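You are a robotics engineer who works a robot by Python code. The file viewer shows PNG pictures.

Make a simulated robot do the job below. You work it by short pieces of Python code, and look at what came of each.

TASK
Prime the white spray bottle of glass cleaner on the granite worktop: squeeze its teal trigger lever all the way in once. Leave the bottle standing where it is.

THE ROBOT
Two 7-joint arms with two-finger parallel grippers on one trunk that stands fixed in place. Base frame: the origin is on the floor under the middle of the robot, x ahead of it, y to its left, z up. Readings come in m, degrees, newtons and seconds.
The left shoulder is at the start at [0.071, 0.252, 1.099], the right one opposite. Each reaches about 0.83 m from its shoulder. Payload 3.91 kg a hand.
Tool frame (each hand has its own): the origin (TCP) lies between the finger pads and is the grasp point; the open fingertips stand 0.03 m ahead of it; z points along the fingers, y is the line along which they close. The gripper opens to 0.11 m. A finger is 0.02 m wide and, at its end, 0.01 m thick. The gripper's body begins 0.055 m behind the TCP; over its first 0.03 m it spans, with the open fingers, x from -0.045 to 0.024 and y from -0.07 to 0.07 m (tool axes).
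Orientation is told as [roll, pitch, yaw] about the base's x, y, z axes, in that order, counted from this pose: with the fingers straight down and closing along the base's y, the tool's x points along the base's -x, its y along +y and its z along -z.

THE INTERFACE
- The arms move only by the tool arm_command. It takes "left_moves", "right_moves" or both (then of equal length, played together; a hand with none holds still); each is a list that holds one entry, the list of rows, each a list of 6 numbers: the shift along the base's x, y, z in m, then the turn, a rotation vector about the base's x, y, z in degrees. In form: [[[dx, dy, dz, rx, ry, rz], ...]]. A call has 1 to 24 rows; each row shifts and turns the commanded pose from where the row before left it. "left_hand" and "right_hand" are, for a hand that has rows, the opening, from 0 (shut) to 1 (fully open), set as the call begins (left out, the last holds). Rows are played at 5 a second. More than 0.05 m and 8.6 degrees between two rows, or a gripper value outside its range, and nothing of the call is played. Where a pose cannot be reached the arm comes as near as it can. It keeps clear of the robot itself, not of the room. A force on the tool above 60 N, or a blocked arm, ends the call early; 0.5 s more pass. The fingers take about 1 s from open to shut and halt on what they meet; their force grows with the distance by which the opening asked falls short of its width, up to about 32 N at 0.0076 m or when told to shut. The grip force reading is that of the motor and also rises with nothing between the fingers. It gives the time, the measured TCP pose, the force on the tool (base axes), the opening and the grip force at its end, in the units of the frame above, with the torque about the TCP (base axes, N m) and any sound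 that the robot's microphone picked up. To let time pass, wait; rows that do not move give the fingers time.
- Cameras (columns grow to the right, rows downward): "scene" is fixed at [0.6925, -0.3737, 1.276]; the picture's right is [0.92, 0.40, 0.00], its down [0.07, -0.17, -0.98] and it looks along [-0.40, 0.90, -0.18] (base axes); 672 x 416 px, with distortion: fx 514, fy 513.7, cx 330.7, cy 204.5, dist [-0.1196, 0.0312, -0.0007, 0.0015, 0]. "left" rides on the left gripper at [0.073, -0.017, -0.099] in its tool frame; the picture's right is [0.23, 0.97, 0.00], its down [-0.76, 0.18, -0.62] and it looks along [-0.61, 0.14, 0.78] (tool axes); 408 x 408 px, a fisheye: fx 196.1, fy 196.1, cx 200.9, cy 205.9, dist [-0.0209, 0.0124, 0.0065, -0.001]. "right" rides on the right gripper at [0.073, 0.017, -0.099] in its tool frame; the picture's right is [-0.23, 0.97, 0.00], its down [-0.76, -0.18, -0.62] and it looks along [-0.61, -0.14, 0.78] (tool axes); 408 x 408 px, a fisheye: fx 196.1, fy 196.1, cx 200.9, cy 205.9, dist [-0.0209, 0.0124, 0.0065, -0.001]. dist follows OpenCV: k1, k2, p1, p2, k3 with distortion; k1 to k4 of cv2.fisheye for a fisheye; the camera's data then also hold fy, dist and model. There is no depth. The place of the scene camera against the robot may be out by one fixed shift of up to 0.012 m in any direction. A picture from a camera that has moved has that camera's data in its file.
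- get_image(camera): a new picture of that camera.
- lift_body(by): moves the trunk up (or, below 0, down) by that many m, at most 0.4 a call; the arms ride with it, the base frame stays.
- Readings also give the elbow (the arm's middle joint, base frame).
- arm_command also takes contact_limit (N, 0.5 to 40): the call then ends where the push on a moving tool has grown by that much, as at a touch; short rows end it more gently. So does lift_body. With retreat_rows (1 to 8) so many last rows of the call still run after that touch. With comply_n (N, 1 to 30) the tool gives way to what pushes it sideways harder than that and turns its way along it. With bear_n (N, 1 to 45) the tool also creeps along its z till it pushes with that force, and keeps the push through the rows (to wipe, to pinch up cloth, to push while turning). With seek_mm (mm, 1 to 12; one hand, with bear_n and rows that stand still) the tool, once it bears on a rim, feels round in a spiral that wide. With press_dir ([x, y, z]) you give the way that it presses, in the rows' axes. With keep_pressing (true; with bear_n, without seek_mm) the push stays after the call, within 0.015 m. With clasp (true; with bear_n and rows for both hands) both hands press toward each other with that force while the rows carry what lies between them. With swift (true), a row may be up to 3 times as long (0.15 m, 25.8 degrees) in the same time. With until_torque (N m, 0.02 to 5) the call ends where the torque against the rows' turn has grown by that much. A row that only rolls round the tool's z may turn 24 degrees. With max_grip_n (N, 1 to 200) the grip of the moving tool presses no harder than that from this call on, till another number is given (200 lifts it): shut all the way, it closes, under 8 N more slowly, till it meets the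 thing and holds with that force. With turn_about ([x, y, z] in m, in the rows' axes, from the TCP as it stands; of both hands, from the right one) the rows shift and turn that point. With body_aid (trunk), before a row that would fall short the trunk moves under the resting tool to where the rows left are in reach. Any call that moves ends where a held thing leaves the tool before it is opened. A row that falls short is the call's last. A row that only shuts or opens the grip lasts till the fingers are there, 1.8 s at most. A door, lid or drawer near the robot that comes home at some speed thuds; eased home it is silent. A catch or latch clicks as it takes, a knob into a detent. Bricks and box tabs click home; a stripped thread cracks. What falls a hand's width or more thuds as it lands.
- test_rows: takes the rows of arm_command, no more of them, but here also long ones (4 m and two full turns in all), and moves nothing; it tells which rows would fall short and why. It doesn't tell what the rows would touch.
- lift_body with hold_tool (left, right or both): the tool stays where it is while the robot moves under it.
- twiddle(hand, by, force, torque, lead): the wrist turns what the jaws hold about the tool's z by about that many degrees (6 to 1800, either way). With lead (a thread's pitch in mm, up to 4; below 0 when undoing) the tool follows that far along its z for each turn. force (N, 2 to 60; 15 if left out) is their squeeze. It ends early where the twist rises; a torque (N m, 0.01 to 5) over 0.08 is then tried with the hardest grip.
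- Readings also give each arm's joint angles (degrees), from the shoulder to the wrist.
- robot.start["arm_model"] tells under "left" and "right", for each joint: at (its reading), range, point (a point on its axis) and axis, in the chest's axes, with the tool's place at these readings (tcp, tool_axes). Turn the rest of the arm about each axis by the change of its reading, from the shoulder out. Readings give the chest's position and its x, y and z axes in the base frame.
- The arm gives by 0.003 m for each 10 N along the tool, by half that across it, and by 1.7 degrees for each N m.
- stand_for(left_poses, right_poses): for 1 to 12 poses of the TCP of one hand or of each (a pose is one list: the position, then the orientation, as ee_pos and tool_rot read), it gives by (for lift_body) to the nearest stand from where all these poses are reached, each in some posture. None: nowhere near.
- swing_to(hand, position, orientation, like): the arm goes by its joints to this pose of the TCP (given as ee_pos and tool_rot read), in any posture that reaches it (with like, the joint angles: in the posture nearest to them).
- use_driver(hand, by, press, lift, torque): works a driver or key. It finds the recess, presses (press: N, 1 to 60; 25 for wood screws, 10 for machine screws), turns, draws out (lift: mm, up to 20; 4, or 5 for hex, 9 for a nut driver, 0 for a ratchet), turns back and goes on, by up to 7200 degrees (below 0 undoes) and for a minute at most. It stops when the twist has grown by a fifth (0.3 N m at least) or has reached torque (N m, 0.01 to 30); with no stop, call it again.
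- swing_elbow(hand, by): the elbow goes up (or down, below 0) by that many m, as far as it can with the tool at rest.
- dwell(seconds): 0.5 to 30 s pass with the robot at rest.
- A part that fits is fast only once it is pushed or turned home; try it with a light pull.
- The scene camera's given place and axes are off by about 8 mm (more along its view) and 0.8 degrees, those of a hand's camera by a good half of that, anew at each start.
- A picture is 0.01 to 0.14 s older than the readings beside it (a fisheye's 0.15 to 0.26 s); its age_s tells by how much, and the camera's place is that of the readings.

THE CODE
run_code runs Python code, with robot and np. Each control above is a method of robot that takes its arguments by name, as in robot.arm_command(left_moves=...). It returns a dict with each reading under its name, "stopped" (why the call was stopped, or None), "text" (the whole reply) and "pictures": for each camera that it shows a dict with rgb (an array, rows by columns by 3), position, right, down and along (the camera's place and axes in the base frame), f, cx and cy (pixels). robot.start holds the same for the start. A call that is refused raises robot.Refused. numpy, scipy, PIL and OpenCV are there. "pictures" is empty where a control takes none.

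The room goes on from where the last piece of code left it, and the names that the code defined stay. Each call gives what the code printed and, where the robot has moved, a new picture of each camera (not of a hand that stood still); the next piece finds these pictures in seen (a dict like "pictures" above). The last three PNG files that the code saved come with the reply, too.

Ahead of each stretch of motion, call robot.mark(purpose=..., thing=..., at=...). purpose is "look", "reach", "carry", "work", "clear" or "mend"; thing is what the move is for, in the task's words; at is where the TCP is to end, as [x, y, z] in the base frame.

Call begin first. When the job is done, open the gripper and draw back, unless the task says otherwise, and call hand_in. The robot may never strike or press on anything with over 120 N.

Request:
begin()

```text
The code runs in /workdir/runs/start0.
time_s: 0.0
left_ee_pos: [0.2662, 0.3967, 1.2133]
left_tool_rot: [-0.2, -0.1, 0.0]
left_contact_force: [0.0, -0.2, 0.6]
left_wrist_torque: [-0.01, -0.01, 0.02]
left_gripper_width: 0.11
left_gripper_force: 0.0
left_joint angles: [55.1, 121.7, 15.9, 116.1, 138.3, -110.3, 32.6]
left_elbow: [0.0213, 0.532, 1.2765]
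right_ee_pos: [0.3622, 0.0484, 1.2387]
right_tool_rot: [0.0, -0.1, 0.1]
right_contact_force: [-0.5, -0.2, 0.1]
right_wrist_torque: [0.04, 0.01, 0.01]
right_gripper_width: 0.1098
right_gripper_force: 0.1
right_joint angles: [151.6, 0.1, -67.1, 79.1, -60.0, 115.2, -87.5]
right_elbow: [0.3508, -0.2246, 1.2837]
trunk travel left (down, up): [-0.363, 0.151]
chest position: [0.0537, 0.0001, 1.1097]
chest axes: [[0.8675, 0.0, -0.4975], [0.0, 1.0, 0.0], [0.4975, 0.0, 0.8675]]
at 0 s; pictures: scene, right, left
```

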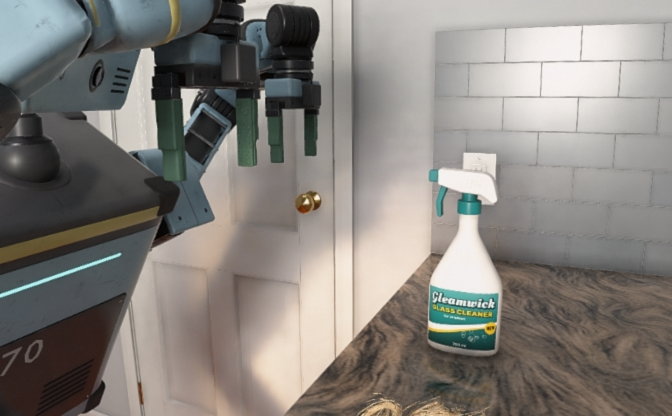

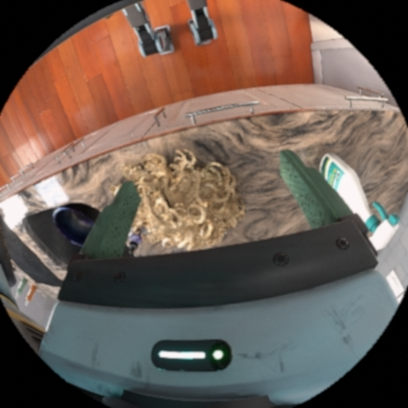

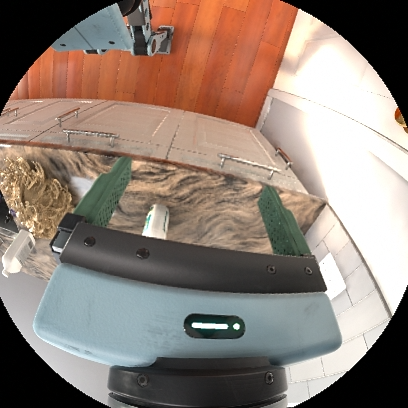

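```python
from PIL import Image
import cv2
S=robot.start
print(S.keys())
P=S['pictures']
for k,v in P.items():
    print(k,{a:(b if a!='rgb' else b.shape) for a,b in v.items()})
print(S['arm_model'])
def crop(p,box,s,name):
    im=Image.fromarray(p['rgb']).crop(box); im=im.resize((im.width*s,im.height*s),Image.BICUBIC); im.save(name)
crop(P['scene'],(400,140,530,370),5,'a.png')
crop(P['right'],(290,130,408,270),7,'b.png')
crop(P['scene'],(415,150,515,235),10,'c.png')
```

```text
dict_keys(['stopped', 'text', 'time_s', 'left_ee_pos', 'left_tool_rot', 'left_contact_force', 'left_wrist_torque', 'left_gripper_width', 'left_gripper_force', 'left_joint angles', 'left_elbow', 'right_ee_pos', 'right_tool_rot', 'right_contact_force', 'right_wrist_torque', 'right_gripper_width', 'right_gripper_force', 'right_joint angles', 'right_elbow', 'trunk travel left (down, up)', 'chest position', 'chest axes', 'pictures', 'arm_model'])
scene {'position': array([ 0.6925, -0.3737,  1.276 ]), 'right': array([0.9155, 0.4022, 0.    ]), 'down': array([ 0.0735, -0.1673, -0.9832]), 'along': array([-0.3954,  0.9001, -0.1827]), 'f': 514.0, 'cx': 330.7, 'cy': 204.5, 'fy': 513.7, 'dist': array([-0.1196,  0.0312, -0.0007,  0.0015,  0.    ]), 'model': 'radial', 'age_s': 0.067, 'rgb': (416, 672, 3)}
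right {'position': array([0.2884, 0.0646, 1.3356]), 'right': array([2.286e-01, 9.735e-01, 3.000e-04]), 'down': array([ 0.7609, -0.1789,  0.6237]), 'along': array([ 0.6073, -0.1423, -0.7817]), 'f': 196.1, 'cx': 200.9, 'cy': 205.9, 'fy': 196.1, 'dist': array([-0.0209,  0.0124,  0.0065, -0.001 ]), 'model': 'fisheye', 'age_s': 0.191, 'rgb': (408, 408, 3)}
left {'position': array([0.1937, 0.3784, 1.3125]), 'right': array([-0.2299,  0.9732, -0.0036]), 'down': array([0.76  , 0.1818, 0.624 ]), 'along': array([ 0.6079,  0.1408, -0.7815]), 'f': 196.1, 'cx': 200.9, 'cy': 205.9, 'fy': 196.1, 'dist': array([-0.0209,  0.0124,  0.0065, -0.001 ]), 'model': 'fisheye', 'age_s': 0.232, 'rgb': (408, 408, 3)}
{'left': {'at': [55.05, 121.7, 15.9, 116.08, 138.29, -110.29, 32.58], 'range': [[-66.0, 170.0], [-23.0, 147.0], [-147.0, 147.0], [2.0, 144.0], [-164.0, 164.0], [-115.0, 115.0], [-172.0, 172.0]], 'point': [[0.02, 0.182, 0.0], [0.02, 0.252, 0.0], [-0.023, 0.3369, 0.0301], [-0.1125, 0.5308, 0.1278], [-0.069, 0.5024, 0.2165], [0.0381, 0.3972, 0.3618], [0.0655, 0.3972, 0.3141]], 'axis': [[0.0, -1.0, 0.0], [0.5728, 0.0, 0.8197], [0.4307, -0.8508, -0.301], [0.8276, 0.5054, -0.2442], [-0.5126, 0.5033, -0.6956], [-0.4658, -0.8436, -0.2672], [-0.4988, 0.0009, 0.8667]], 'slides': [False, False, False, False, False, False, False], 'tcp': [0.1328, 0.3971, 0.1971], 'tool_axes': [[-0.8667, -0.0018, -0.4988], [-0.0011, 1.0, -0.0016], [0.4988, -0.0009, -0.8667]]}, 'right': {'at': [151.57, 0.07, -67.06, 79.13, -59.97, 115.16, -87.5], 'range': [[-66.0, 170.0], [-23.0, 147.0], [-147.0, 147.0], [2.0, 144.0], [-164.0, 164.0], [-115.0, 115.0], [-172.0, 172.0]], 'point': [[0.02, -0.182, 0.0], [0.02, -0.252, 0.0], [0.0675, -0.2521, 0.0878], [0.1682, -0.2248, 0.2983], [0.1599, -0.1412, 0.3574], [0.1085, 0.0477,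 0.4303], [0.1359, 0.0477, 0.3827]], 'axis': [[0.0, -1.0, 0.0], [0.8794, 0.0, -0.4761], [0.4761, -0.0013, 0.8794], [-0.8101, -0.3897, 0.438], [-0.2463, 0.9042, 0.349], [-0.8661, -0.0437, -0.498], [0.4985, 0.0002, -0.8669]], 'slides': [False, False, False, False, False, False, False], 'tcp': [0.2032, 0.0477, 0.2656], 'tool_axes': [[-0.8669, 0.0, -0.4985], [-0.0001, 1.0, 0.0001], [0.4985, 0.0002, -0.8669]]}}
at 0 s; pictures: a.png, b.png, c.png
```

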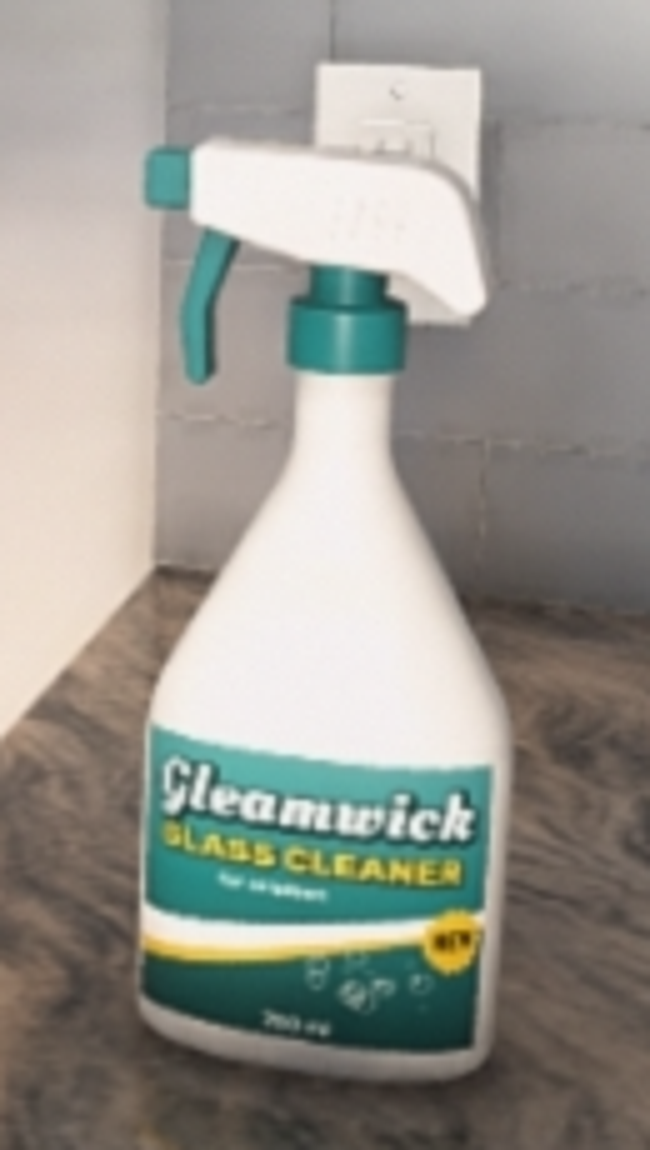

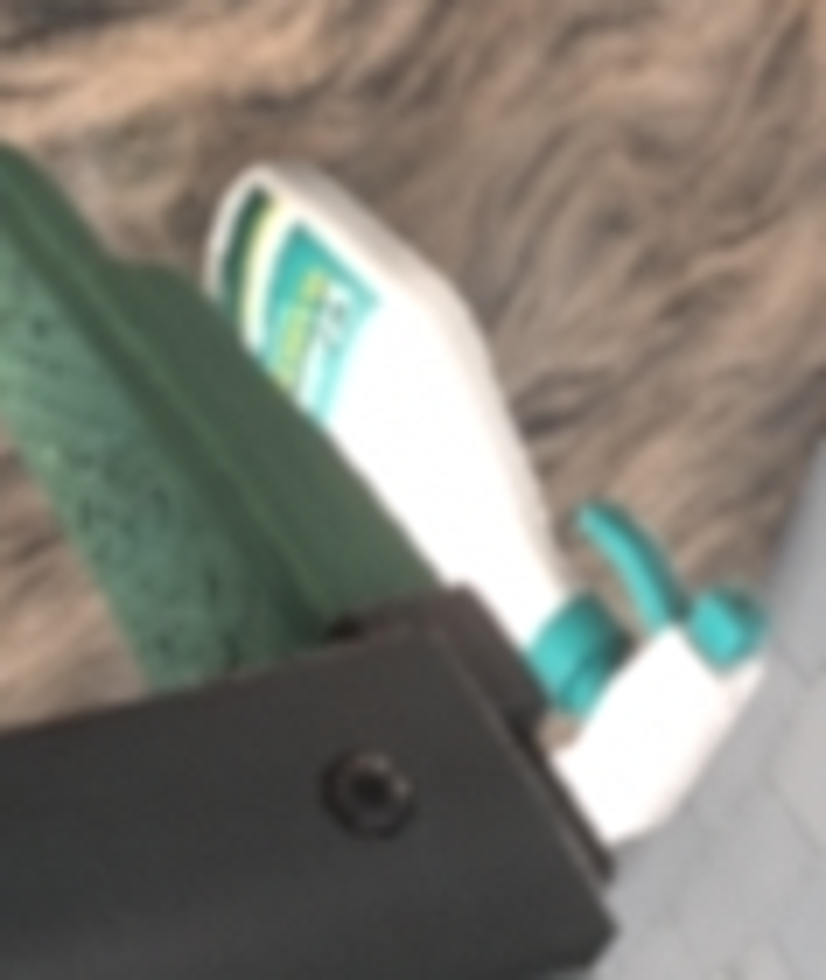

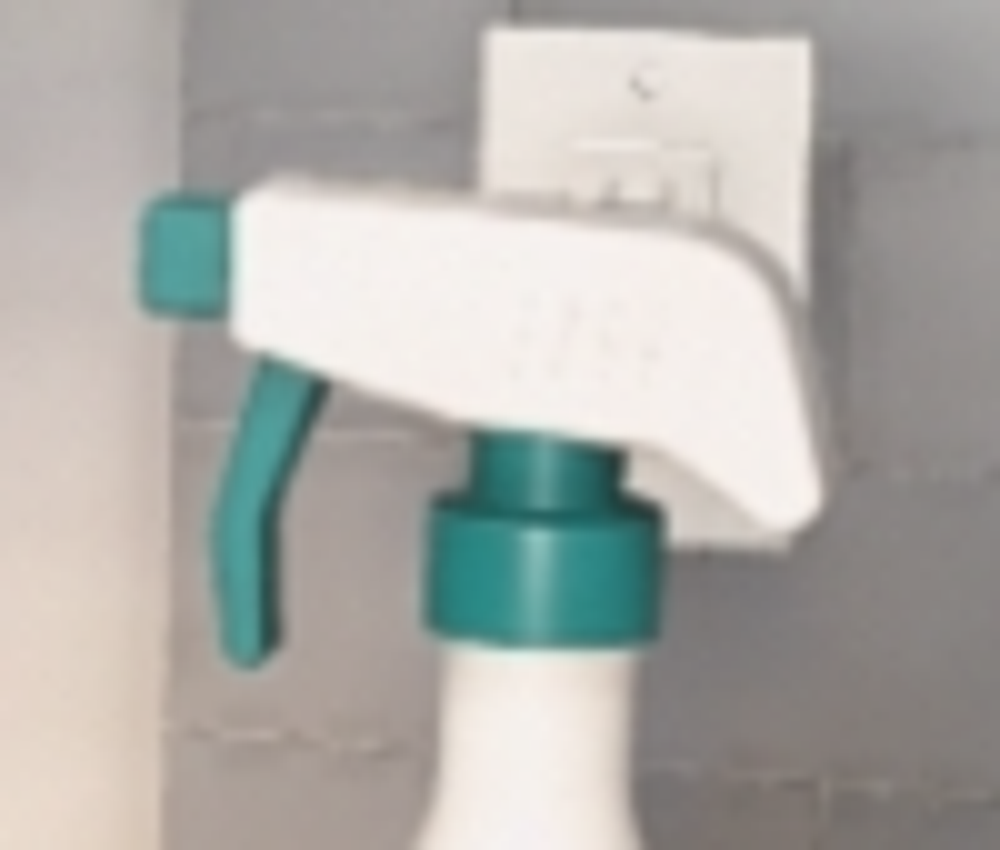

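```python
def ray(p,u,v):
    K=np.array([[p['f'],0,p['cx']],[0,p['fy'],p['cy']],[0,0,1.]])
    pt=np.array([[[u,v]]],float)
    if p['model']=='fisheye': n=cv2.fisheye.undistortPoints(pt,K,np.array(p['dist'],float))[0,0]
    else: n=cv2.undistortPoints(pt,K,np.array(p['dist'],float))[0,0]
    d=n[0]*p['right']+n[1]*p['down']+p['along']
    return np.array(p['position']),d/np.linalg.norm(d)
def proj(p,X):
    X=np.atleast_2d(np.array(X,float))-p['position']
    c=np.stack([X@p['right'],X@p['down'],X@p['along']],1)
    K=np.array([[p['f'],0,p['cx']],[0,p['fy'],p['cy']],[0,0,1.]])
    if p['model']=='fisheye':
        r=np.hypot(c[:,0],c[:,1]); th=np.arctan2(r,c[:,2]); k=p['dist']
        td=th*(1+k[0]*th**2+k[1]*th**4+k[2]*th**6+k[3]*th**8)
        return np.stack([p['cx']+p['f']*td*c[:,0]/r,p['cy']+p['fy']*td*c[:,1]/r],1)
    return cv2.projectPoints(c,np.zeros(3),np.zeros(3),K,np.array(p['dist'],float))[0][:,0]
def tri(rs):
    A=np.zeros((3,3));b=np.zeros(3)
    for o,d in rs:
        M=np.eye(3)-np.outer(d,d);A+=M;b+=M@o
    X=np.linalg.solve(A,b)
    return X,[float(np.linalg.norm(np.cross(X-o,d))) for o,d in rs]
sc=lambda x,y:(415+x/10-.5,150+y/10-.5)
rc=lambda x,y:(290+x/7-.5,130+y/7-.5)
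np.set_printoptions(precision=4,suppress=True)
for n,a,b in [('tip',(247,660),(588,512)),('nozzle',(185,255),(725,627)),('collar',(543,570),(577,645)),('trigtop',(295,365),(672,620))]:
    print(n,tri([ray(P['scene'],*sc(*a)),ray(P['right'],*rc(*b))]))
crop(P['left'],(120,180,200,260),10,'a.png')
crop(P['left'],(0,0,408,408),3,'b.png')
crop(P['right'],(0,0,408,408),3,'c.png')
```

```text
tip (array([0.5385, 0.3654, 1.1159]), [0.007274249391872007, 0.007274249391871524])
nozzle (array([0.5279, 0.3664, 1.1761]), [0.0061500655885605784, 0.006150065588560534])
collar (array([0.5803, 0.3684, 1.1309]), [0.008428680644763271, 0.008428680644763348])
trigtop (array([0.5434, 0.3686, 1.1591]), [0.007767562936859823, 0.0077675629368603545])
at 0 s; pictures: a.png, b.png, c.png
```

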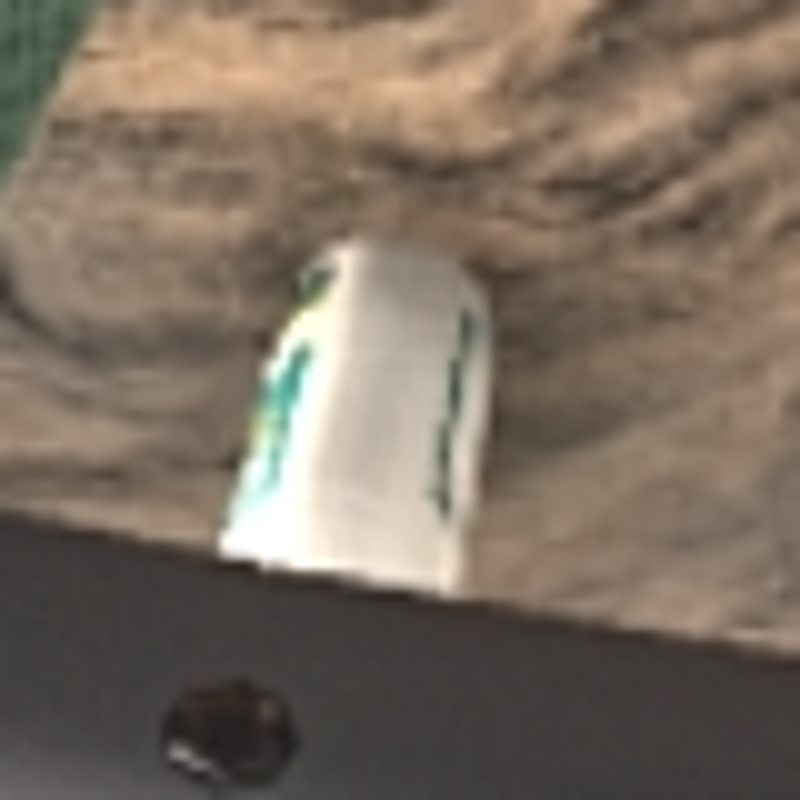

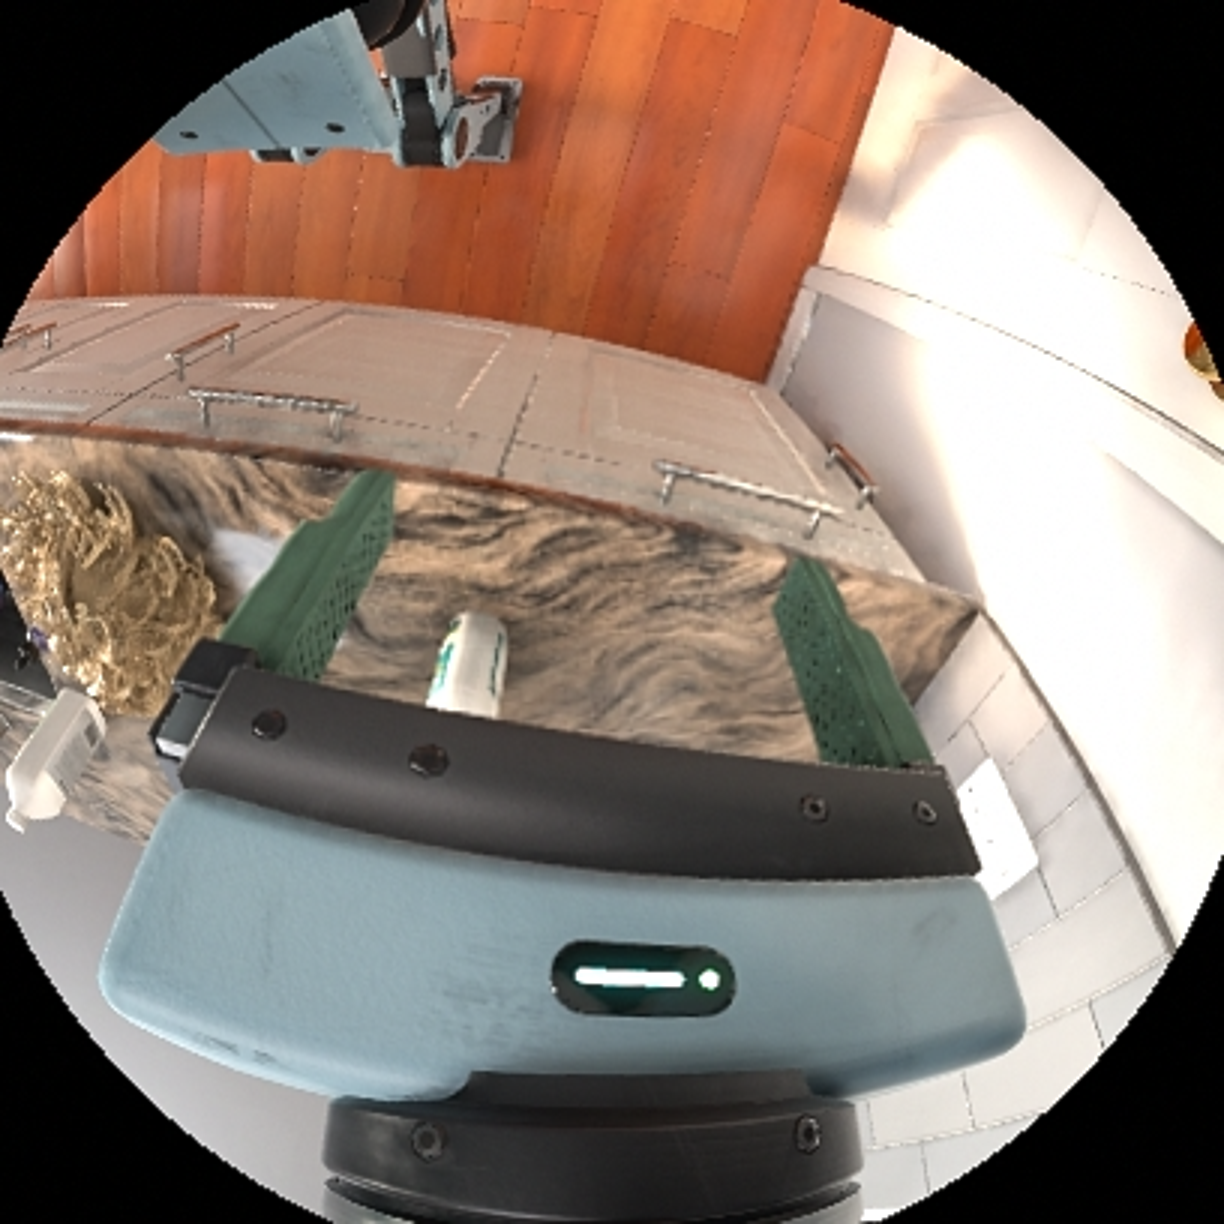

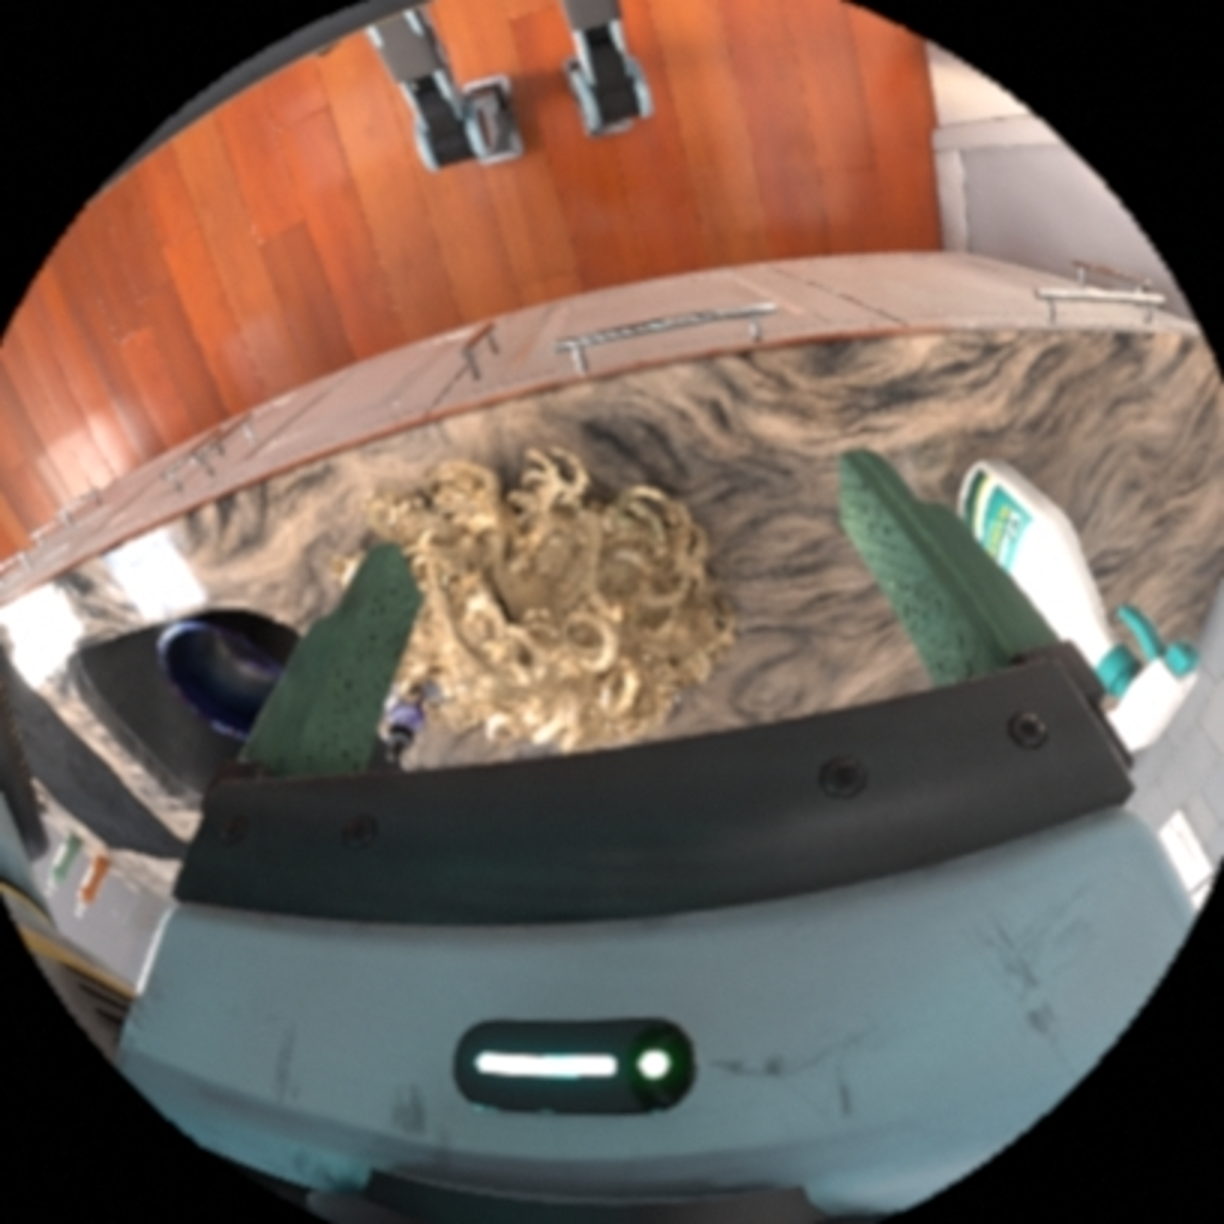

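```python
from scipy.spatial.transform import Rotation as Rot
from PIL import ImageDraw
R0=np.diag([-1.,1,-1])
def Rof(rpy): return Rot.from_euler('xyz',rpy,degrees=True).as_matrix()@R0
def rpyof(R): return Rot.from_matrix(R@R0.T).as_euler('xyz',degrees=True)
def tips(r,h):
    R=Rof(r[h+'_tool_rot']);p=np.array(r[h+'_ee_pos']);w=r[h+'_gripper_width']/2
    return np.array([p+R@np.array([x,s*(w+t),0.03]) for s in(-1,1) for x in(-.01,.01) for t in (0,.01)])
def over(p,box,s,name,pts):
    im=Image.fromarray(p['rgb']).crop(box); im=im.resize((im.width*s,im.height*s),Image.BICUBIC)
    d=ImageDraw.Draw(im)
    for u,v in proj(p,pts):
        x=(u+.5-box[0])*s;y=(v+.5-box[1])*s
        d.ellipse((x-3,y-3,x+3,y+3),fill=(255,0,0))
    im.save(name)
over(P['scene'],(140,70,340,200),6,'a.png',np.vstack([tips(S,'left'),tips(S,'right')]))
crop(P['scene'],(0,0,672,416),2,'b.png')
RA=np.array([[0,0,1],[-1,0,0],[0,-1,0]],float).T
RB=np.array([[0,0,-1],[1,0,0],[0,-1,0]],float).T
p0=np.array(S['left_ee_pos']);Rs=Rof(S['left_tool_rot'])
for R in (RA,RB):
    rv=Rot.from_matrix(R@Rs.T).as_rotvec(degrees=True)
    print(rpyof(R),rv)
    pre=np.array([0.565,0.47,1.122])
    rows=[list(pre-p0)+list(rv),[0,-0.1,0,0,0,0]]
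    print(robot.test_rows(left_moves=[rows])['text'])
# worktop corner
print(tri([ray(P['scene'],431,254),ray(P['left'],978/3,608/3)]))
print('knob',tri([ray(P['scene'],304,203),ray(P['left'],1207/3,345/3)]))
print('base front',tri([ray(P['scene'],427.5,344),ray(P['left'],120+41,180+24),ray(P['right'],*rc(255,165))]))
```

```text
solution.py:74: UserWarning: Gimbal lock detected. Setting third angle to zero since it is not possible to uniquely determine all angles.
[-90.  90.   0.] [-69.2082  69.4502  69.0875]
left hand would fall short: row 1, 2 (row 1: joint 5, 6 at its end (1 is at the shoulder); short by 0.144 m and 53.0 degrees; another posture of the arm reaches the last pose; with body_aid the robot looks for a place from which the rows are in reach)
[-90. -90.   0.] [-69.0612 -69.3027 -69.1819]
left hand would fall short: row 1, 2 (row 1: joint 5, 6 at its end (1 is at the shoulder); short by 0.004 m and 1.0 degrees; another posture of the arm reaches the last pose; with body_aid the robot looks for a place from which the rows are in reach)
(array([0.4203, 0.8275, 0.9158]), [0.016704835667852656, 0.016704835667852504])
knob (array([0.1017, 0.7738, 1.0357]), [0.012249515588644093, 0.012249515588644322])
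base front (array([0.5257, 0.3517, 0.9149]), [0.011901247216216973, 0.0059275198346408235, 0.0073631780891744904])
at 0 s; pictures: scene, a.png, b.png
```

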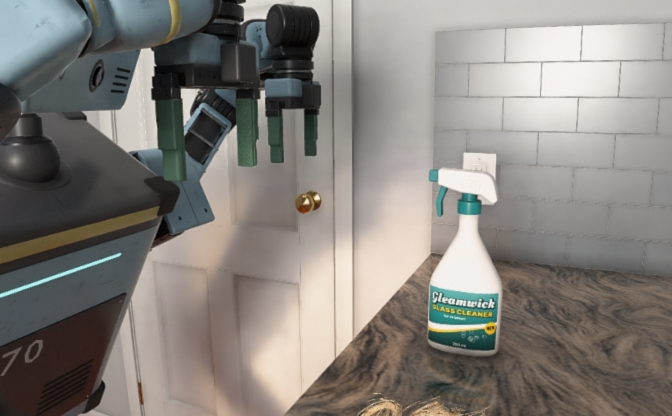

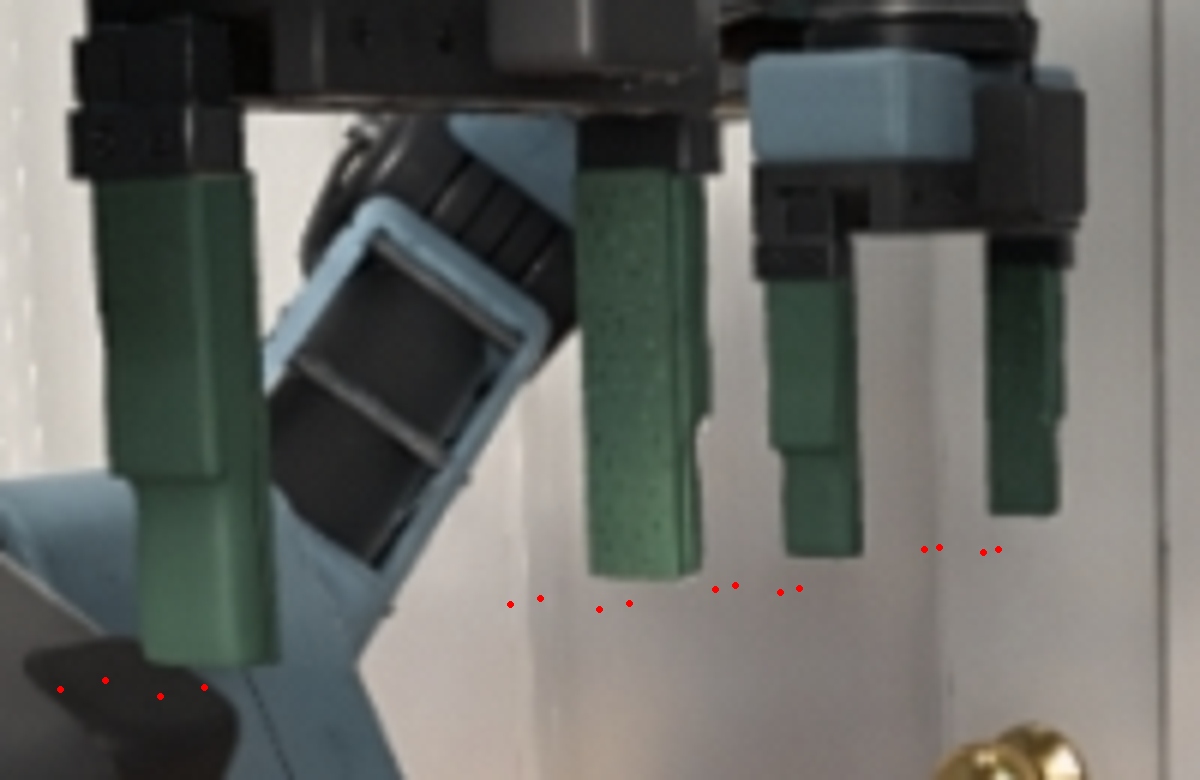

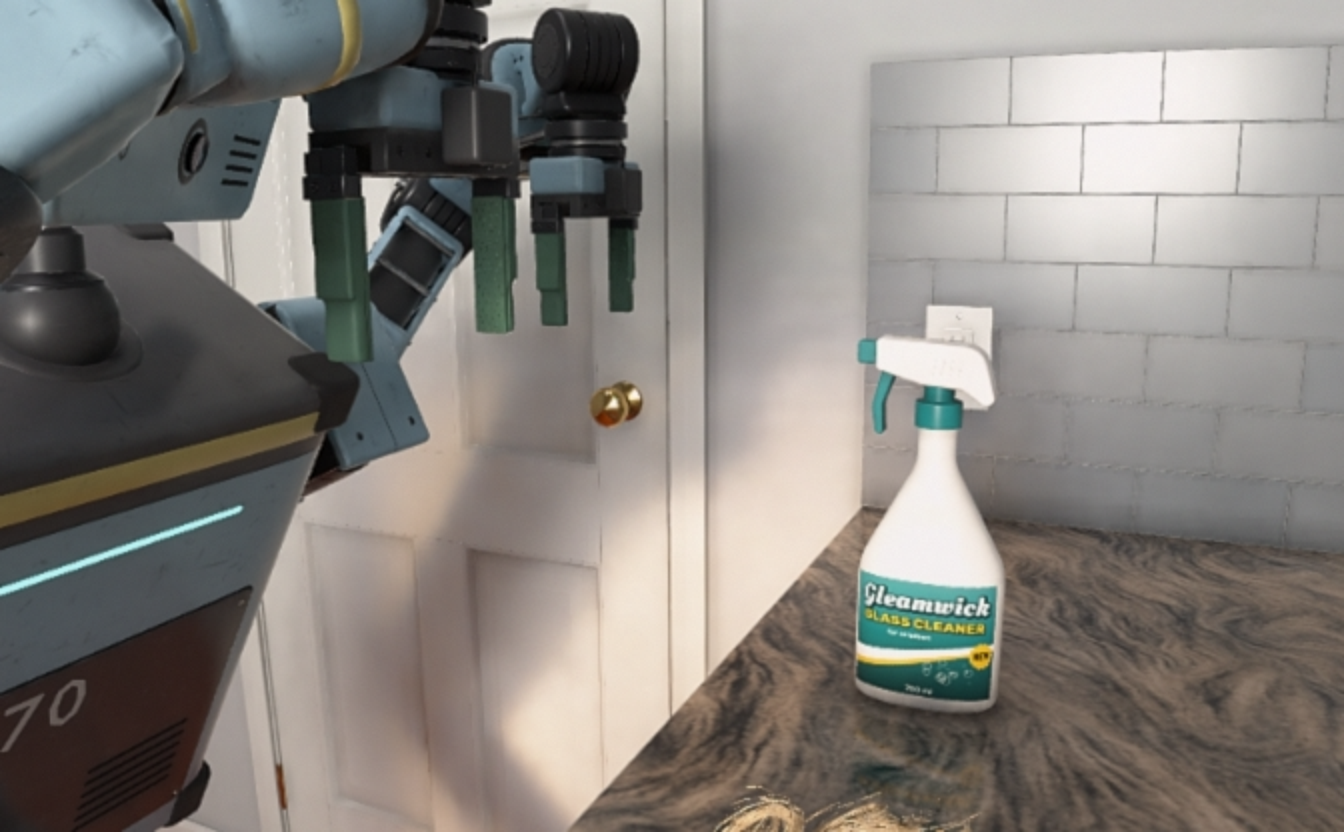

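```python
over(P['left'],(60,140,330,270),5,'a.png',tips(S,'left'))
over(P['right'],(70,135,370,270),5,'b.png',tips(S,'right'))
crop(P['left'],(300,180,408,330),7,'c.png')
```

```text
at 0 s; pictures: a.png, b.png, c.png
```

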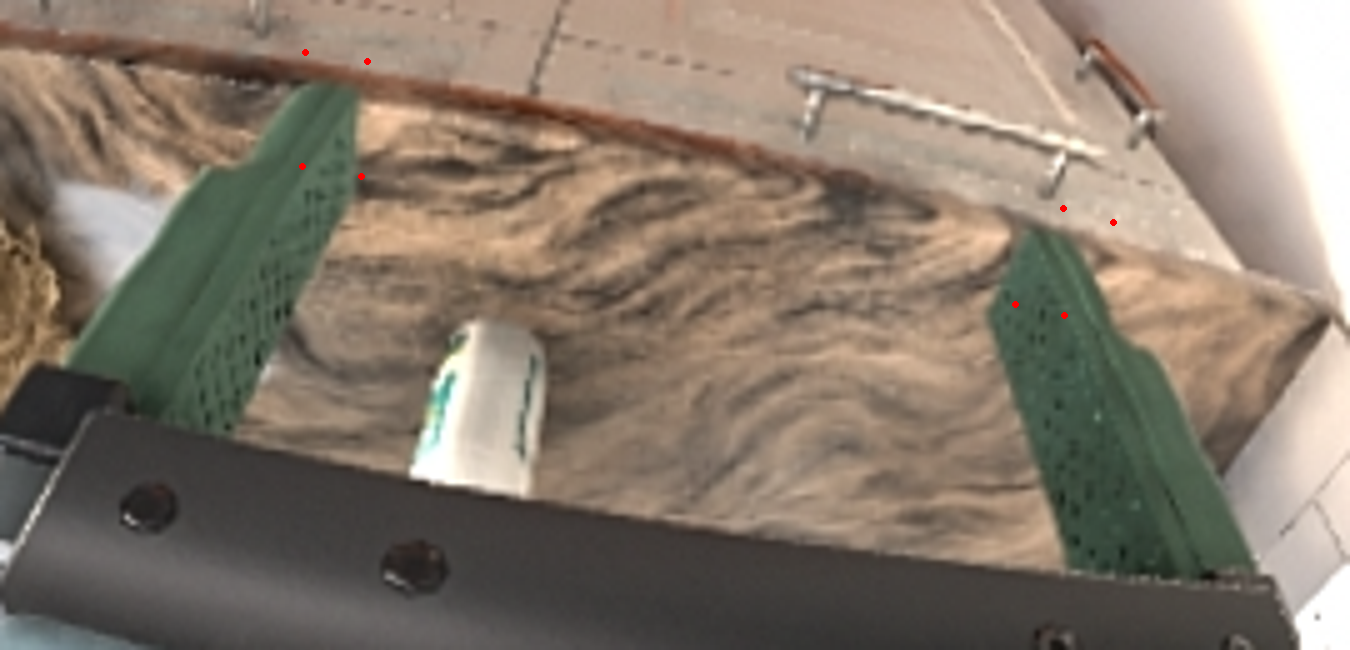

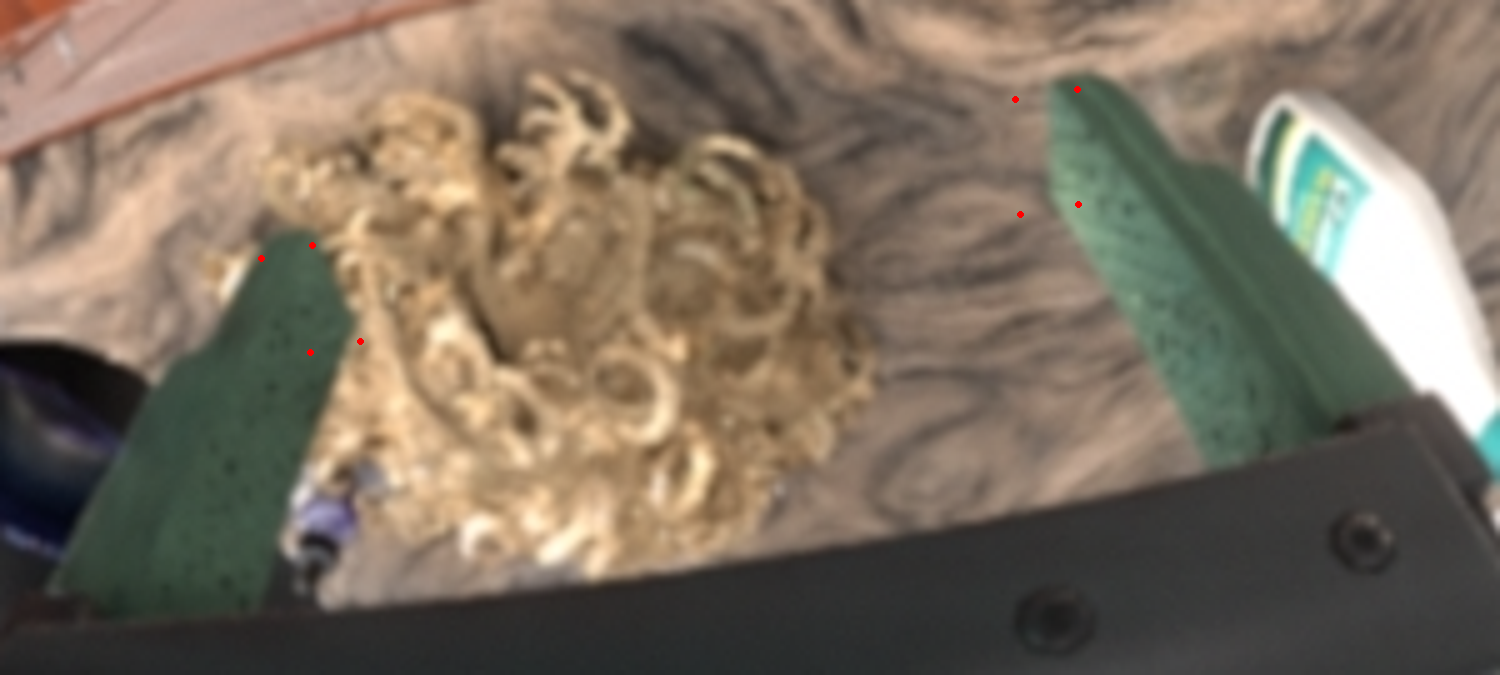

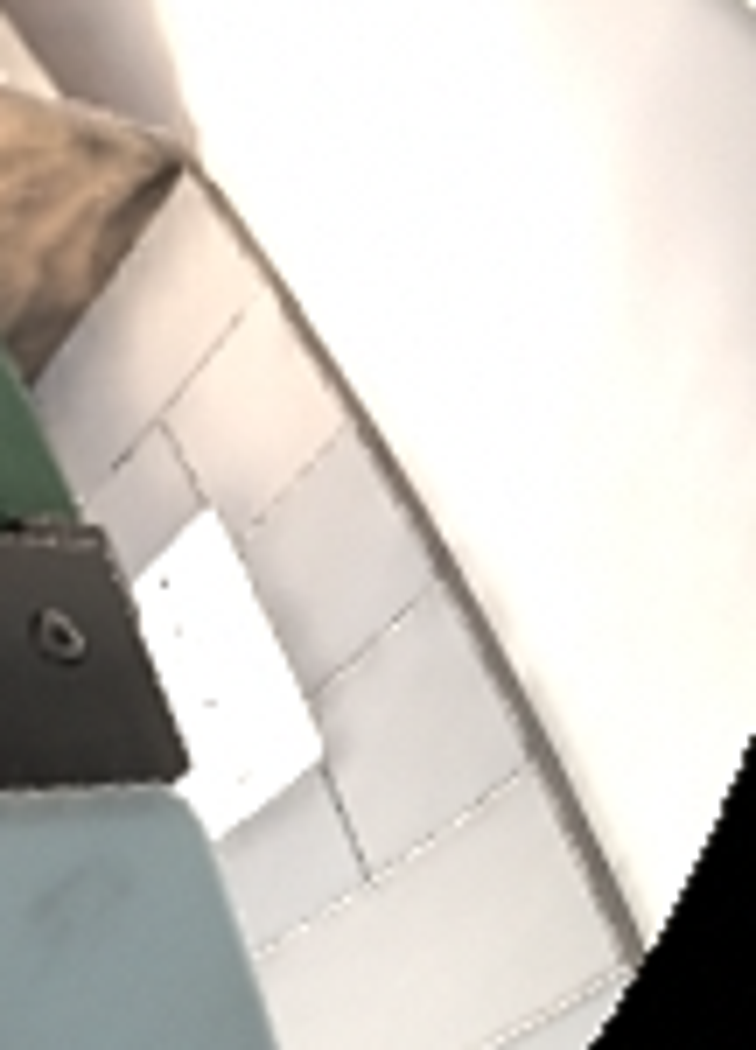

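```python
from scipy.optimize import least_squares
def corr(p,c):
    A=np.array([p['right'],p['down'],p['along']]).T
    q=dict(p); q['position']=p['position']+A@c[:3]
    B=A@Rot.from_rotvec(c[3:]).as_matrix()
    q['right'],q['down'],q['along']=B.T
    return q
def px(box,s): return lambda x,y:np.array([box[0]+x/s-.5,box[1]+y/s-.5])
def tp(r,h,x,s,t,z=0.03):
    return np.array(r[h+'_ee_pos'])+Rof(r[h+'_tool_rot'])@np.array([x,s*(r[h+'_gripper_width']/2+t),z])
known=[];feat={}
f=px((140,70),6)
for h,s,uv in [('right',-1,(210,660)),('right',1,(645,575)),('left',-1,(824,553)),('left',1,(1024,513))]:
    known.append(('scene',P['scene'],tp(S,h,0,s,.005),f(*uv),.7))
f=px((60,140),5)
for x,s,uv in [(.01,-1,(359,87)),(-.01,-1,(355,195)),(.01,1,(1031,224)),(-.01,1,(988,315))]:
    known.append(('left',P['left'],tp(S,'left',x,s,0),f(*uv),1.))
f=px((70,135),5)
for x,s,uv in [(.01,-1,(315,225)),(-.01,-1,(356,318)),(.01,1,(1050,77)),(-.01,1,(1051,192))]:
    known.append(('right',P['right'],tp(S,'right',x,s,0),f(*uv),1.))
for n,a,b in [('tip',(247,660),(588,512)),('nozzle',(185,255),(725,627)),('collar',(543,570),(577,645)),('trigtop',(295,365),(672,620))]:
    feat[n]=[('scene',P['scene'],np.array(sc(*a)),.7),('right',P['right'],np.array(rc(*b)),1.)]
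f=px((300,180),7)
feat['corner']=[('scene',P['scene'],np.array([431,253.]),.7),('left',P['left'],f(186,165),1.)]
feat['outlet']=[('scene',P['scene'],np.array(sc(484,27)),.7),('left',P['left'],f(324,752),1.)]
feat['tile']=[('scene',P['scene'],np.array([467,129.5]),1.),('left',P['left'],f(370,882),1.)]
cams=['scene','left','right']
sig={'scene':[.008,.008,.012]+[np.radians(.6)]*3,'left':[.003]*3+[np.radians(.35)]*3,'right':[.003]*3+[np.radians(.35)]*3}
def BA():
    names=list(feat)
    x0=np.concatenate([np.zeros(18)]+[tri([ray(p,*uv) for c,p,uv,s in feat[n]])[0] for n in names])
    def res(x):
        C={c:x[6*i:6*i+6] for i,c in enumerate(cams)};o=[C[c]/sig[c] for c in cams]
        for c,p,X,uv,s in known:o.append((proj(corr(p,C[c]),X)[0]-uv)/s)
        for i,n in enumerate(names):
            for c,p,uv,s in feat[n]:o.append((proj(corr(p,C[c]),x[18+3*i:21+3*i])[0]-uv)/s)
        return np.concatenate(o)
    r=least_squares(res,x0,x_scale=.01)
    sd=np.sqrt(np.diag(np.linalg.inv(r.jac.T@r.jac)))
    C={c:r.x[6*i:6*i+6] for i,c in enumerate(cams)}
    for c in cams:print(c,C[c][:3],np.degrees(C[c][3:]))
    F={n:r.x[18+3*i:21+3*i] for i,n in enumerate(names)}
    for i,n in enumerate(names):print(n,F[n],sd[18+3*i:21+3*i])
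    print(np.round(r.fun,1))
    return C,F
C,F=BA()
AM=S['arm_model']['left']
def fk(q,r=S):
    T=np.eye(4);pts=[]
    for i in range(7):
        p=np.array(AM['point'][i]);a=np.array(AM['axis'][i]);a=a/np.linalg.norm(a)
        pts.append(T[:3,:3]@p+T[:3,3])
        R=Rot.from_rotvec(a*np.radians(q[i]-AM['at'][i])).as_matrix()
        M=np.eye(4);M[:3,:3]=R;M[:3,3]=p-R@p;T=T@M
    Cx=np.array(r['chest axes']).T;c=np.array(r['chest position'])
    return c+Cx@(T[:3,:3]@AM['tcp']+T[:3,3]),Cx@T[:3,:3]@np.array(AM['tool_axes']).T,np.array([c+Cx@p for p in pts])
q0=np.array(S['left_joint angles']);print(fk(q0))
rg=np.array(AM['range'])
def ik(p,R,qs,qn,w=.0002):
    def res(q):
        a,B,_=fk(q);return np.concatenate([(a-p)*10,Rot.from_matrix(B@R.T).as_rotvec()*2,(q-qn)*w])
    r=least_squares(res,np.clip(qs,rg[:,0]+4,rg[:,1]-4),bounds=(rg[:,0]+3,rg[:,1]-3));return r.x,np.linalg.norm(r.fun[:6])
rng=np.random.default_rng(0)
for nm,R in(('A',RA),('B',RB)):
    sols=[]
    for k in range(12):
        q,e=ik(np.array([.555,.365,1.115]),R,q0 if k==0 else rng.uniform(rg[:,0],rg[:,1]),q0)
        if e<.01 and not any(np.abs(q-s).max()<10 for s in sols):sols.append(q);print(nm,q.round(),fk(q)[2][3])
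```

```text
scene [-0.0063 -0.0008  0.0042] [-0.7391 -0.8521  0.451 ]
left [ 0.0026 -0.0022 -0.0056] [-0.0967  0.2246  0.2011]
right [-0.0022  0.0021  0.0064] [-0.1839 -0.026  -0.258 ]
tip [0.5279 0.3457 1.1153] [0.002  0.0041 0.0021]
nozzle [0.5172 0.3457 1.1737] [0.0019 0.0039 0.0017]
collar [0.5686 0.3499 1.1303] [0.0023 0.0043 0.0022]
trigtop [0.5326 0.349  1.1577] [0.002  0.004  0.0019]
corner [0.4055 0.8255 0.9118] [0.0025 0.0069 0.0037]
outlet [0.4756 0.8147 1.1622] [0.0021 0.0058 0.0025]
tile [0.4821 0.8205 1.2134] [0.0025 0.0061 0.0026]
[-0.8 -0.1  0.3 -1.2 -1.4  0.8  0.9 -0.7 -1.9 -0.3  0.6  0.6 -0.7  0.7
  2.1 -0.5 -0.1 -0.7  0.2  0.4 -0.3 -0.8 -0.2  0.3  0.3 -0.1 -0.1 -0.3
 -0.3  0.1  0.5 -0.3  0.1  0.1 -0.3 -0.6  1.3  1.2 -0.8 -0.7 -0.3  0.4
  0.1 -0.2 -0.3 -0.3  0.2 -0.4 -0.4 -0.6 -0.1  0.3  0.4  0.5 -0.1  0.2
  0.3  0.3 -0.1  0.1  0.1  0.3 -0.   0.1  0.1  0.2 -0.1  0.3  0.1  0.3]
(array([0.2668, 0.3972, 1.2147]), array([[-1.    , -0.0018,  0.002 ],
       [-0.0019,  1.    , -0.0007],
       [-0.002 , -0.0007, -1.    ]]), array([[0.0711, 0.1821, 1.0998],
       [0.0711, 0.2521, 1.0998],
       [0.0487, 0.337 , 1.1472],
       [0.0195, 0.5309, 1.2765],
       [0.1014, 0.5025, 1.3318],
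       [0.2665, 0.3972, 1.4047],
       [0.2665, 0.3972, 1.3497]]))
A [ 88.  52. -26.  65. 146. -95. 114.] [0.2695 0.5051 1.0089]
A [ 98.  59. -49.  65. -20.  90. -75.] [0.255  0.526  1.0474]
A [ -26.  127.   28.   65.   32.   94. -109.] [0.2615 0.5081 1.1988]
B [  84.   40.   -2.   65.  128. -104.  -57.] [0.2966 0.4635 0.9731]
B [107.  62. -66.  65. -11.  89.  99.] [0.2499 0.5329 1.0722]
at 0 s; pictures: none, as the robot has not moved
```

```python
def onplane(p,uv,X0,n):
    o,d=ray(p,*uv);return o+d*((X0-o)@n)/(d@n)
ps=corr(P['scene'],C['scene'])
for n,uv in dict(tipbot=(247,668),trigfront=(215,540),trigfrontlow=(222,640),trigbacklow=(279,640),bend=(247,510),collarL=(426,570),collarR=(661,580),collarLbot=(425,625),collarRbot=(659,635),collarRtop=(663,512),neckL=(443,700),neckR=(633,700),tail=(788,533),tailback=(822,495),under=(650,445),nozbot=(185,317),nozfront=(141,255),neckend=(635,810)).items():
    print(n,onplane(ps,sc(*uv),F['collar'],np.array([0,1,0.])))
pre=np.array([.554,.44,1.122])
qp,e=ik(pre,RA,np.array([88,52,-26,65,146,-95,114.]),q0);print(qp,e)
for t in np.linspace(0,1,9):
    a,B,pts=fk(q0+(qp-q0)*t);print(a,B[:,2],pts[3],pts[5])
print(robot.stand_for(left_poses=[list(pre)+[-90,90,0],[.56,.355,1.122,-90,90,0]])['text'])
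```

```text
tipbot [0.527  0.3499 1.113 ]
trigfront [0.5217 0.3499 1.1315]
trigfrontlow [0.5232 0.3499 1.1169]
trigbacklow [0.5315 0.3499 1.1175]
bend [0.5262 0.3499 1.1363]
collarL [0.5523 0.3499 1.1294]
collarR [0.5852 0.3499 1.1304]
collarLbot [0.5524 0.3499 1.1214]
collarRbot [0.5853 0.3499 1.1225]
collarRtop [0.5851 0.3499 1.1401]
neckL [0.5554 0.3499 1.1106]
neckR [0.5822 0.3499 1.1129]
tail [0.6023 0.3499 1.1383]
tailback [0.6066 0.3499 1.144 ]
under [0.5828 0.3499 1.1494]
nozbot [0.5164 0.3499 1.1638]
nozfront [0.5097 0.3499 1.1725]
neckend [0.5832 0.3499 1.097 ]
[  96.5516   49.4414  -21.8432   45.397   139.6632 -111.1669  111.8532] 0.0003499296810532465
[0.2668 0.3972 1.2147] [ 0.002  -0.0007 -1.    ] [0.0195 0.5309 1.2765] [0.2665 0.3972 1.4047]
[0.2864 0.4297 1.2227] [ 0.0909 -0.2475 -0.9646] [0.0287 0.5569 1.2298] [0.2692 0.4766 1.406 ]
[0.3092 0.4625 1.2214] [ 0.1587 -0.469  -0.8688] [0.0477 0.5747 1.1835] [0.2791 0.5516 1.3865]
[0.3375 0.4908 1.2111] [ 0.1969 -0.6543 -0.7302] [0.0757 0.5837 1.1402] [0.3002 0.6151 1.3498]
[0.3725 0.5098 1.1938] [ 0.2031 -0.7975 -0.5681] [0.1115 0.5837 1.1024] [0.334  0.6613 1.3018]
[0.414  0.5158 1.1728] [ 0.18   -0.8983 -0.4008] [0.1531 0.5748 1.0719] [0.3799 0.6865 1.249 ]
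[0.4602 0.5064 1.1519] [ 0.1335 -0.9606 -0.2436] [0.1982 0.5571 1.0503] [0.4349 0.6889 1.1982]
[0.5081 0.4809 1.1341] [ 0.0711 -0.9916 -0.1077] [0.2443 0.5311 1.0384] [0.4947 0.6693 1.1546]
[0.554 0.44  1.122] [ 0.0001 -1.      0.    ] [0.2886 0.4976 1.0365] [0.554 0.63  1.122]
by: None
at 0 s; pictures: scene
```

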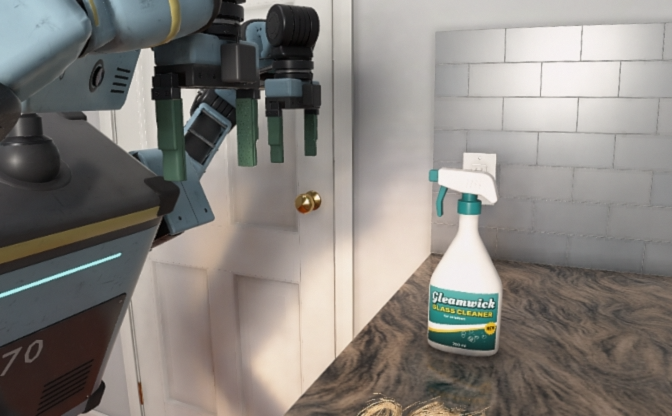

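```python
for p,yaw in [([.56,.355,1.122],0),([.56,.355,1.122],-8),([.554,.365,1.122],-5),([.554,.40,1.122],0),([.554,.42,1.122],0),([.554,.44,1.122],0),([.548,.42,1.122],5),([.545,.43,1.122],8)]:
    R=Rof([-90,90,yaw])
    q,e=ik(np.array(p),R,qp,q0)
    print(p,yaw,robot.stand_for(left_poses=[p+[-90,90,yaw]])['text'],q.round(),round(e,4))
```

```text
[0.56, 0.355, 1.122] 0 by: 0.0 [ 89.  51. -26.  66. 145. -94. 115.] 0.0002
[0.56, 0.355, 1.122] -8 by: 0.0 [  94.   45.  -27.   56.  144. -105.  114.] 0.0003
[0.554, 0.365, 1.122] -5 by: 0.0 [  92.   49.  -26.   60.  145. -102.  114.] 0.0002
[0.554, 0.4, 1.122] 0 by: 0.0 [  91.   51.  -24.   58.  144. -102.  113.] 0.0003
[0.554, 0.42, 1.122] 0 by: 0.0 [  94.   51.  -23.   52.  143. -106.  113.] 0.0003
[0.554, 0.44, 1.122] 0 by: None [  97.   49.  -22.   45.  140. -111.  112.] 0.0003
[0.548, 0.42, 1.122] 5 by: 0.0 [ 88.  55. -23.  61. 146. -98. 113.] 0.0002
[0.545, 0.43, 1.122] 8 by: 0.0 [ 86.  58. -22.  62. 146. -95. 113.] 0.0002
at 0 s; pictures: scene
```

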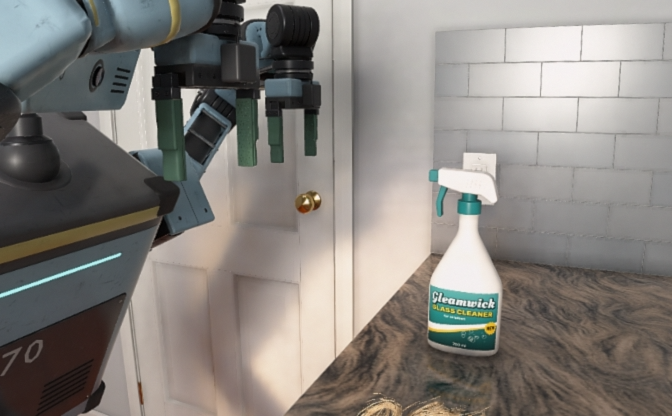

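```python
pre=np.array([.553,.42,1.122])
qp,e=ik(pre,RA,qp,q0)
robot.mark(purpose='reach',thing='teal trigger lever of the white spray bottle',at=pre.tolist())
r1=robot.swing_to(hand='left',position=pre.tolist(),orientation=[-90,90,0],like=qp.tolist())
print(r1['text'])
```

```text
time_s: 5.6
left_ee_pos: [0.5947, 0.4073, 1.1752]
left_tool_rot: [125.4, 74.9, -132.8]
left_contact_force: [-0.2, -0.3, 0.2]
left_wrist_torque: [-0.01, 0.02, -0.01]
left_gripper_width: 0.11
left_gripper_force: 0.1
left_joint angles: [-23.9, 128.1, 26.0, 57.3, 45.9, 91.2, -91.6]
left_elbow: [0.2625, 0.5068, 1.2049]
right_ee_pos: [0.3644, 0.0481, 1.2381]
right_tool_rot: [-0.1, 0.0, 0.1]
right_contact_force: [0.1, 0.1, 0.6]
right_wrist_torque: [0.0, 0.01, -0.02]
right_gripper_width: 0.1098
right_gripper_force: 0.1
right_joint angles: [151.6, 0.0, -67.1, 79.0, -60.0, 115.2, -87.5]
right_elbow: [0.3508, -0.2246, 1.2837]
trunk travel left (down, up): [-0.365, 0.15]
chest position: [0.0547, 0.0003, 1.1083]
chest axes: [[0.8668, -0.0003, -0.4987], [0.0, 1.0, -0.0006], [0.4987, 0.0005, 0.8668]]
stops so far: 1, the hardest at 65 N
stopped (left hand): the force on the tool passed its limit at 65 N (the readings are from after the stop); the commanded pose is now the measured one
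at 6 s; hardest force stop 65 N; pictures: scene, left
```

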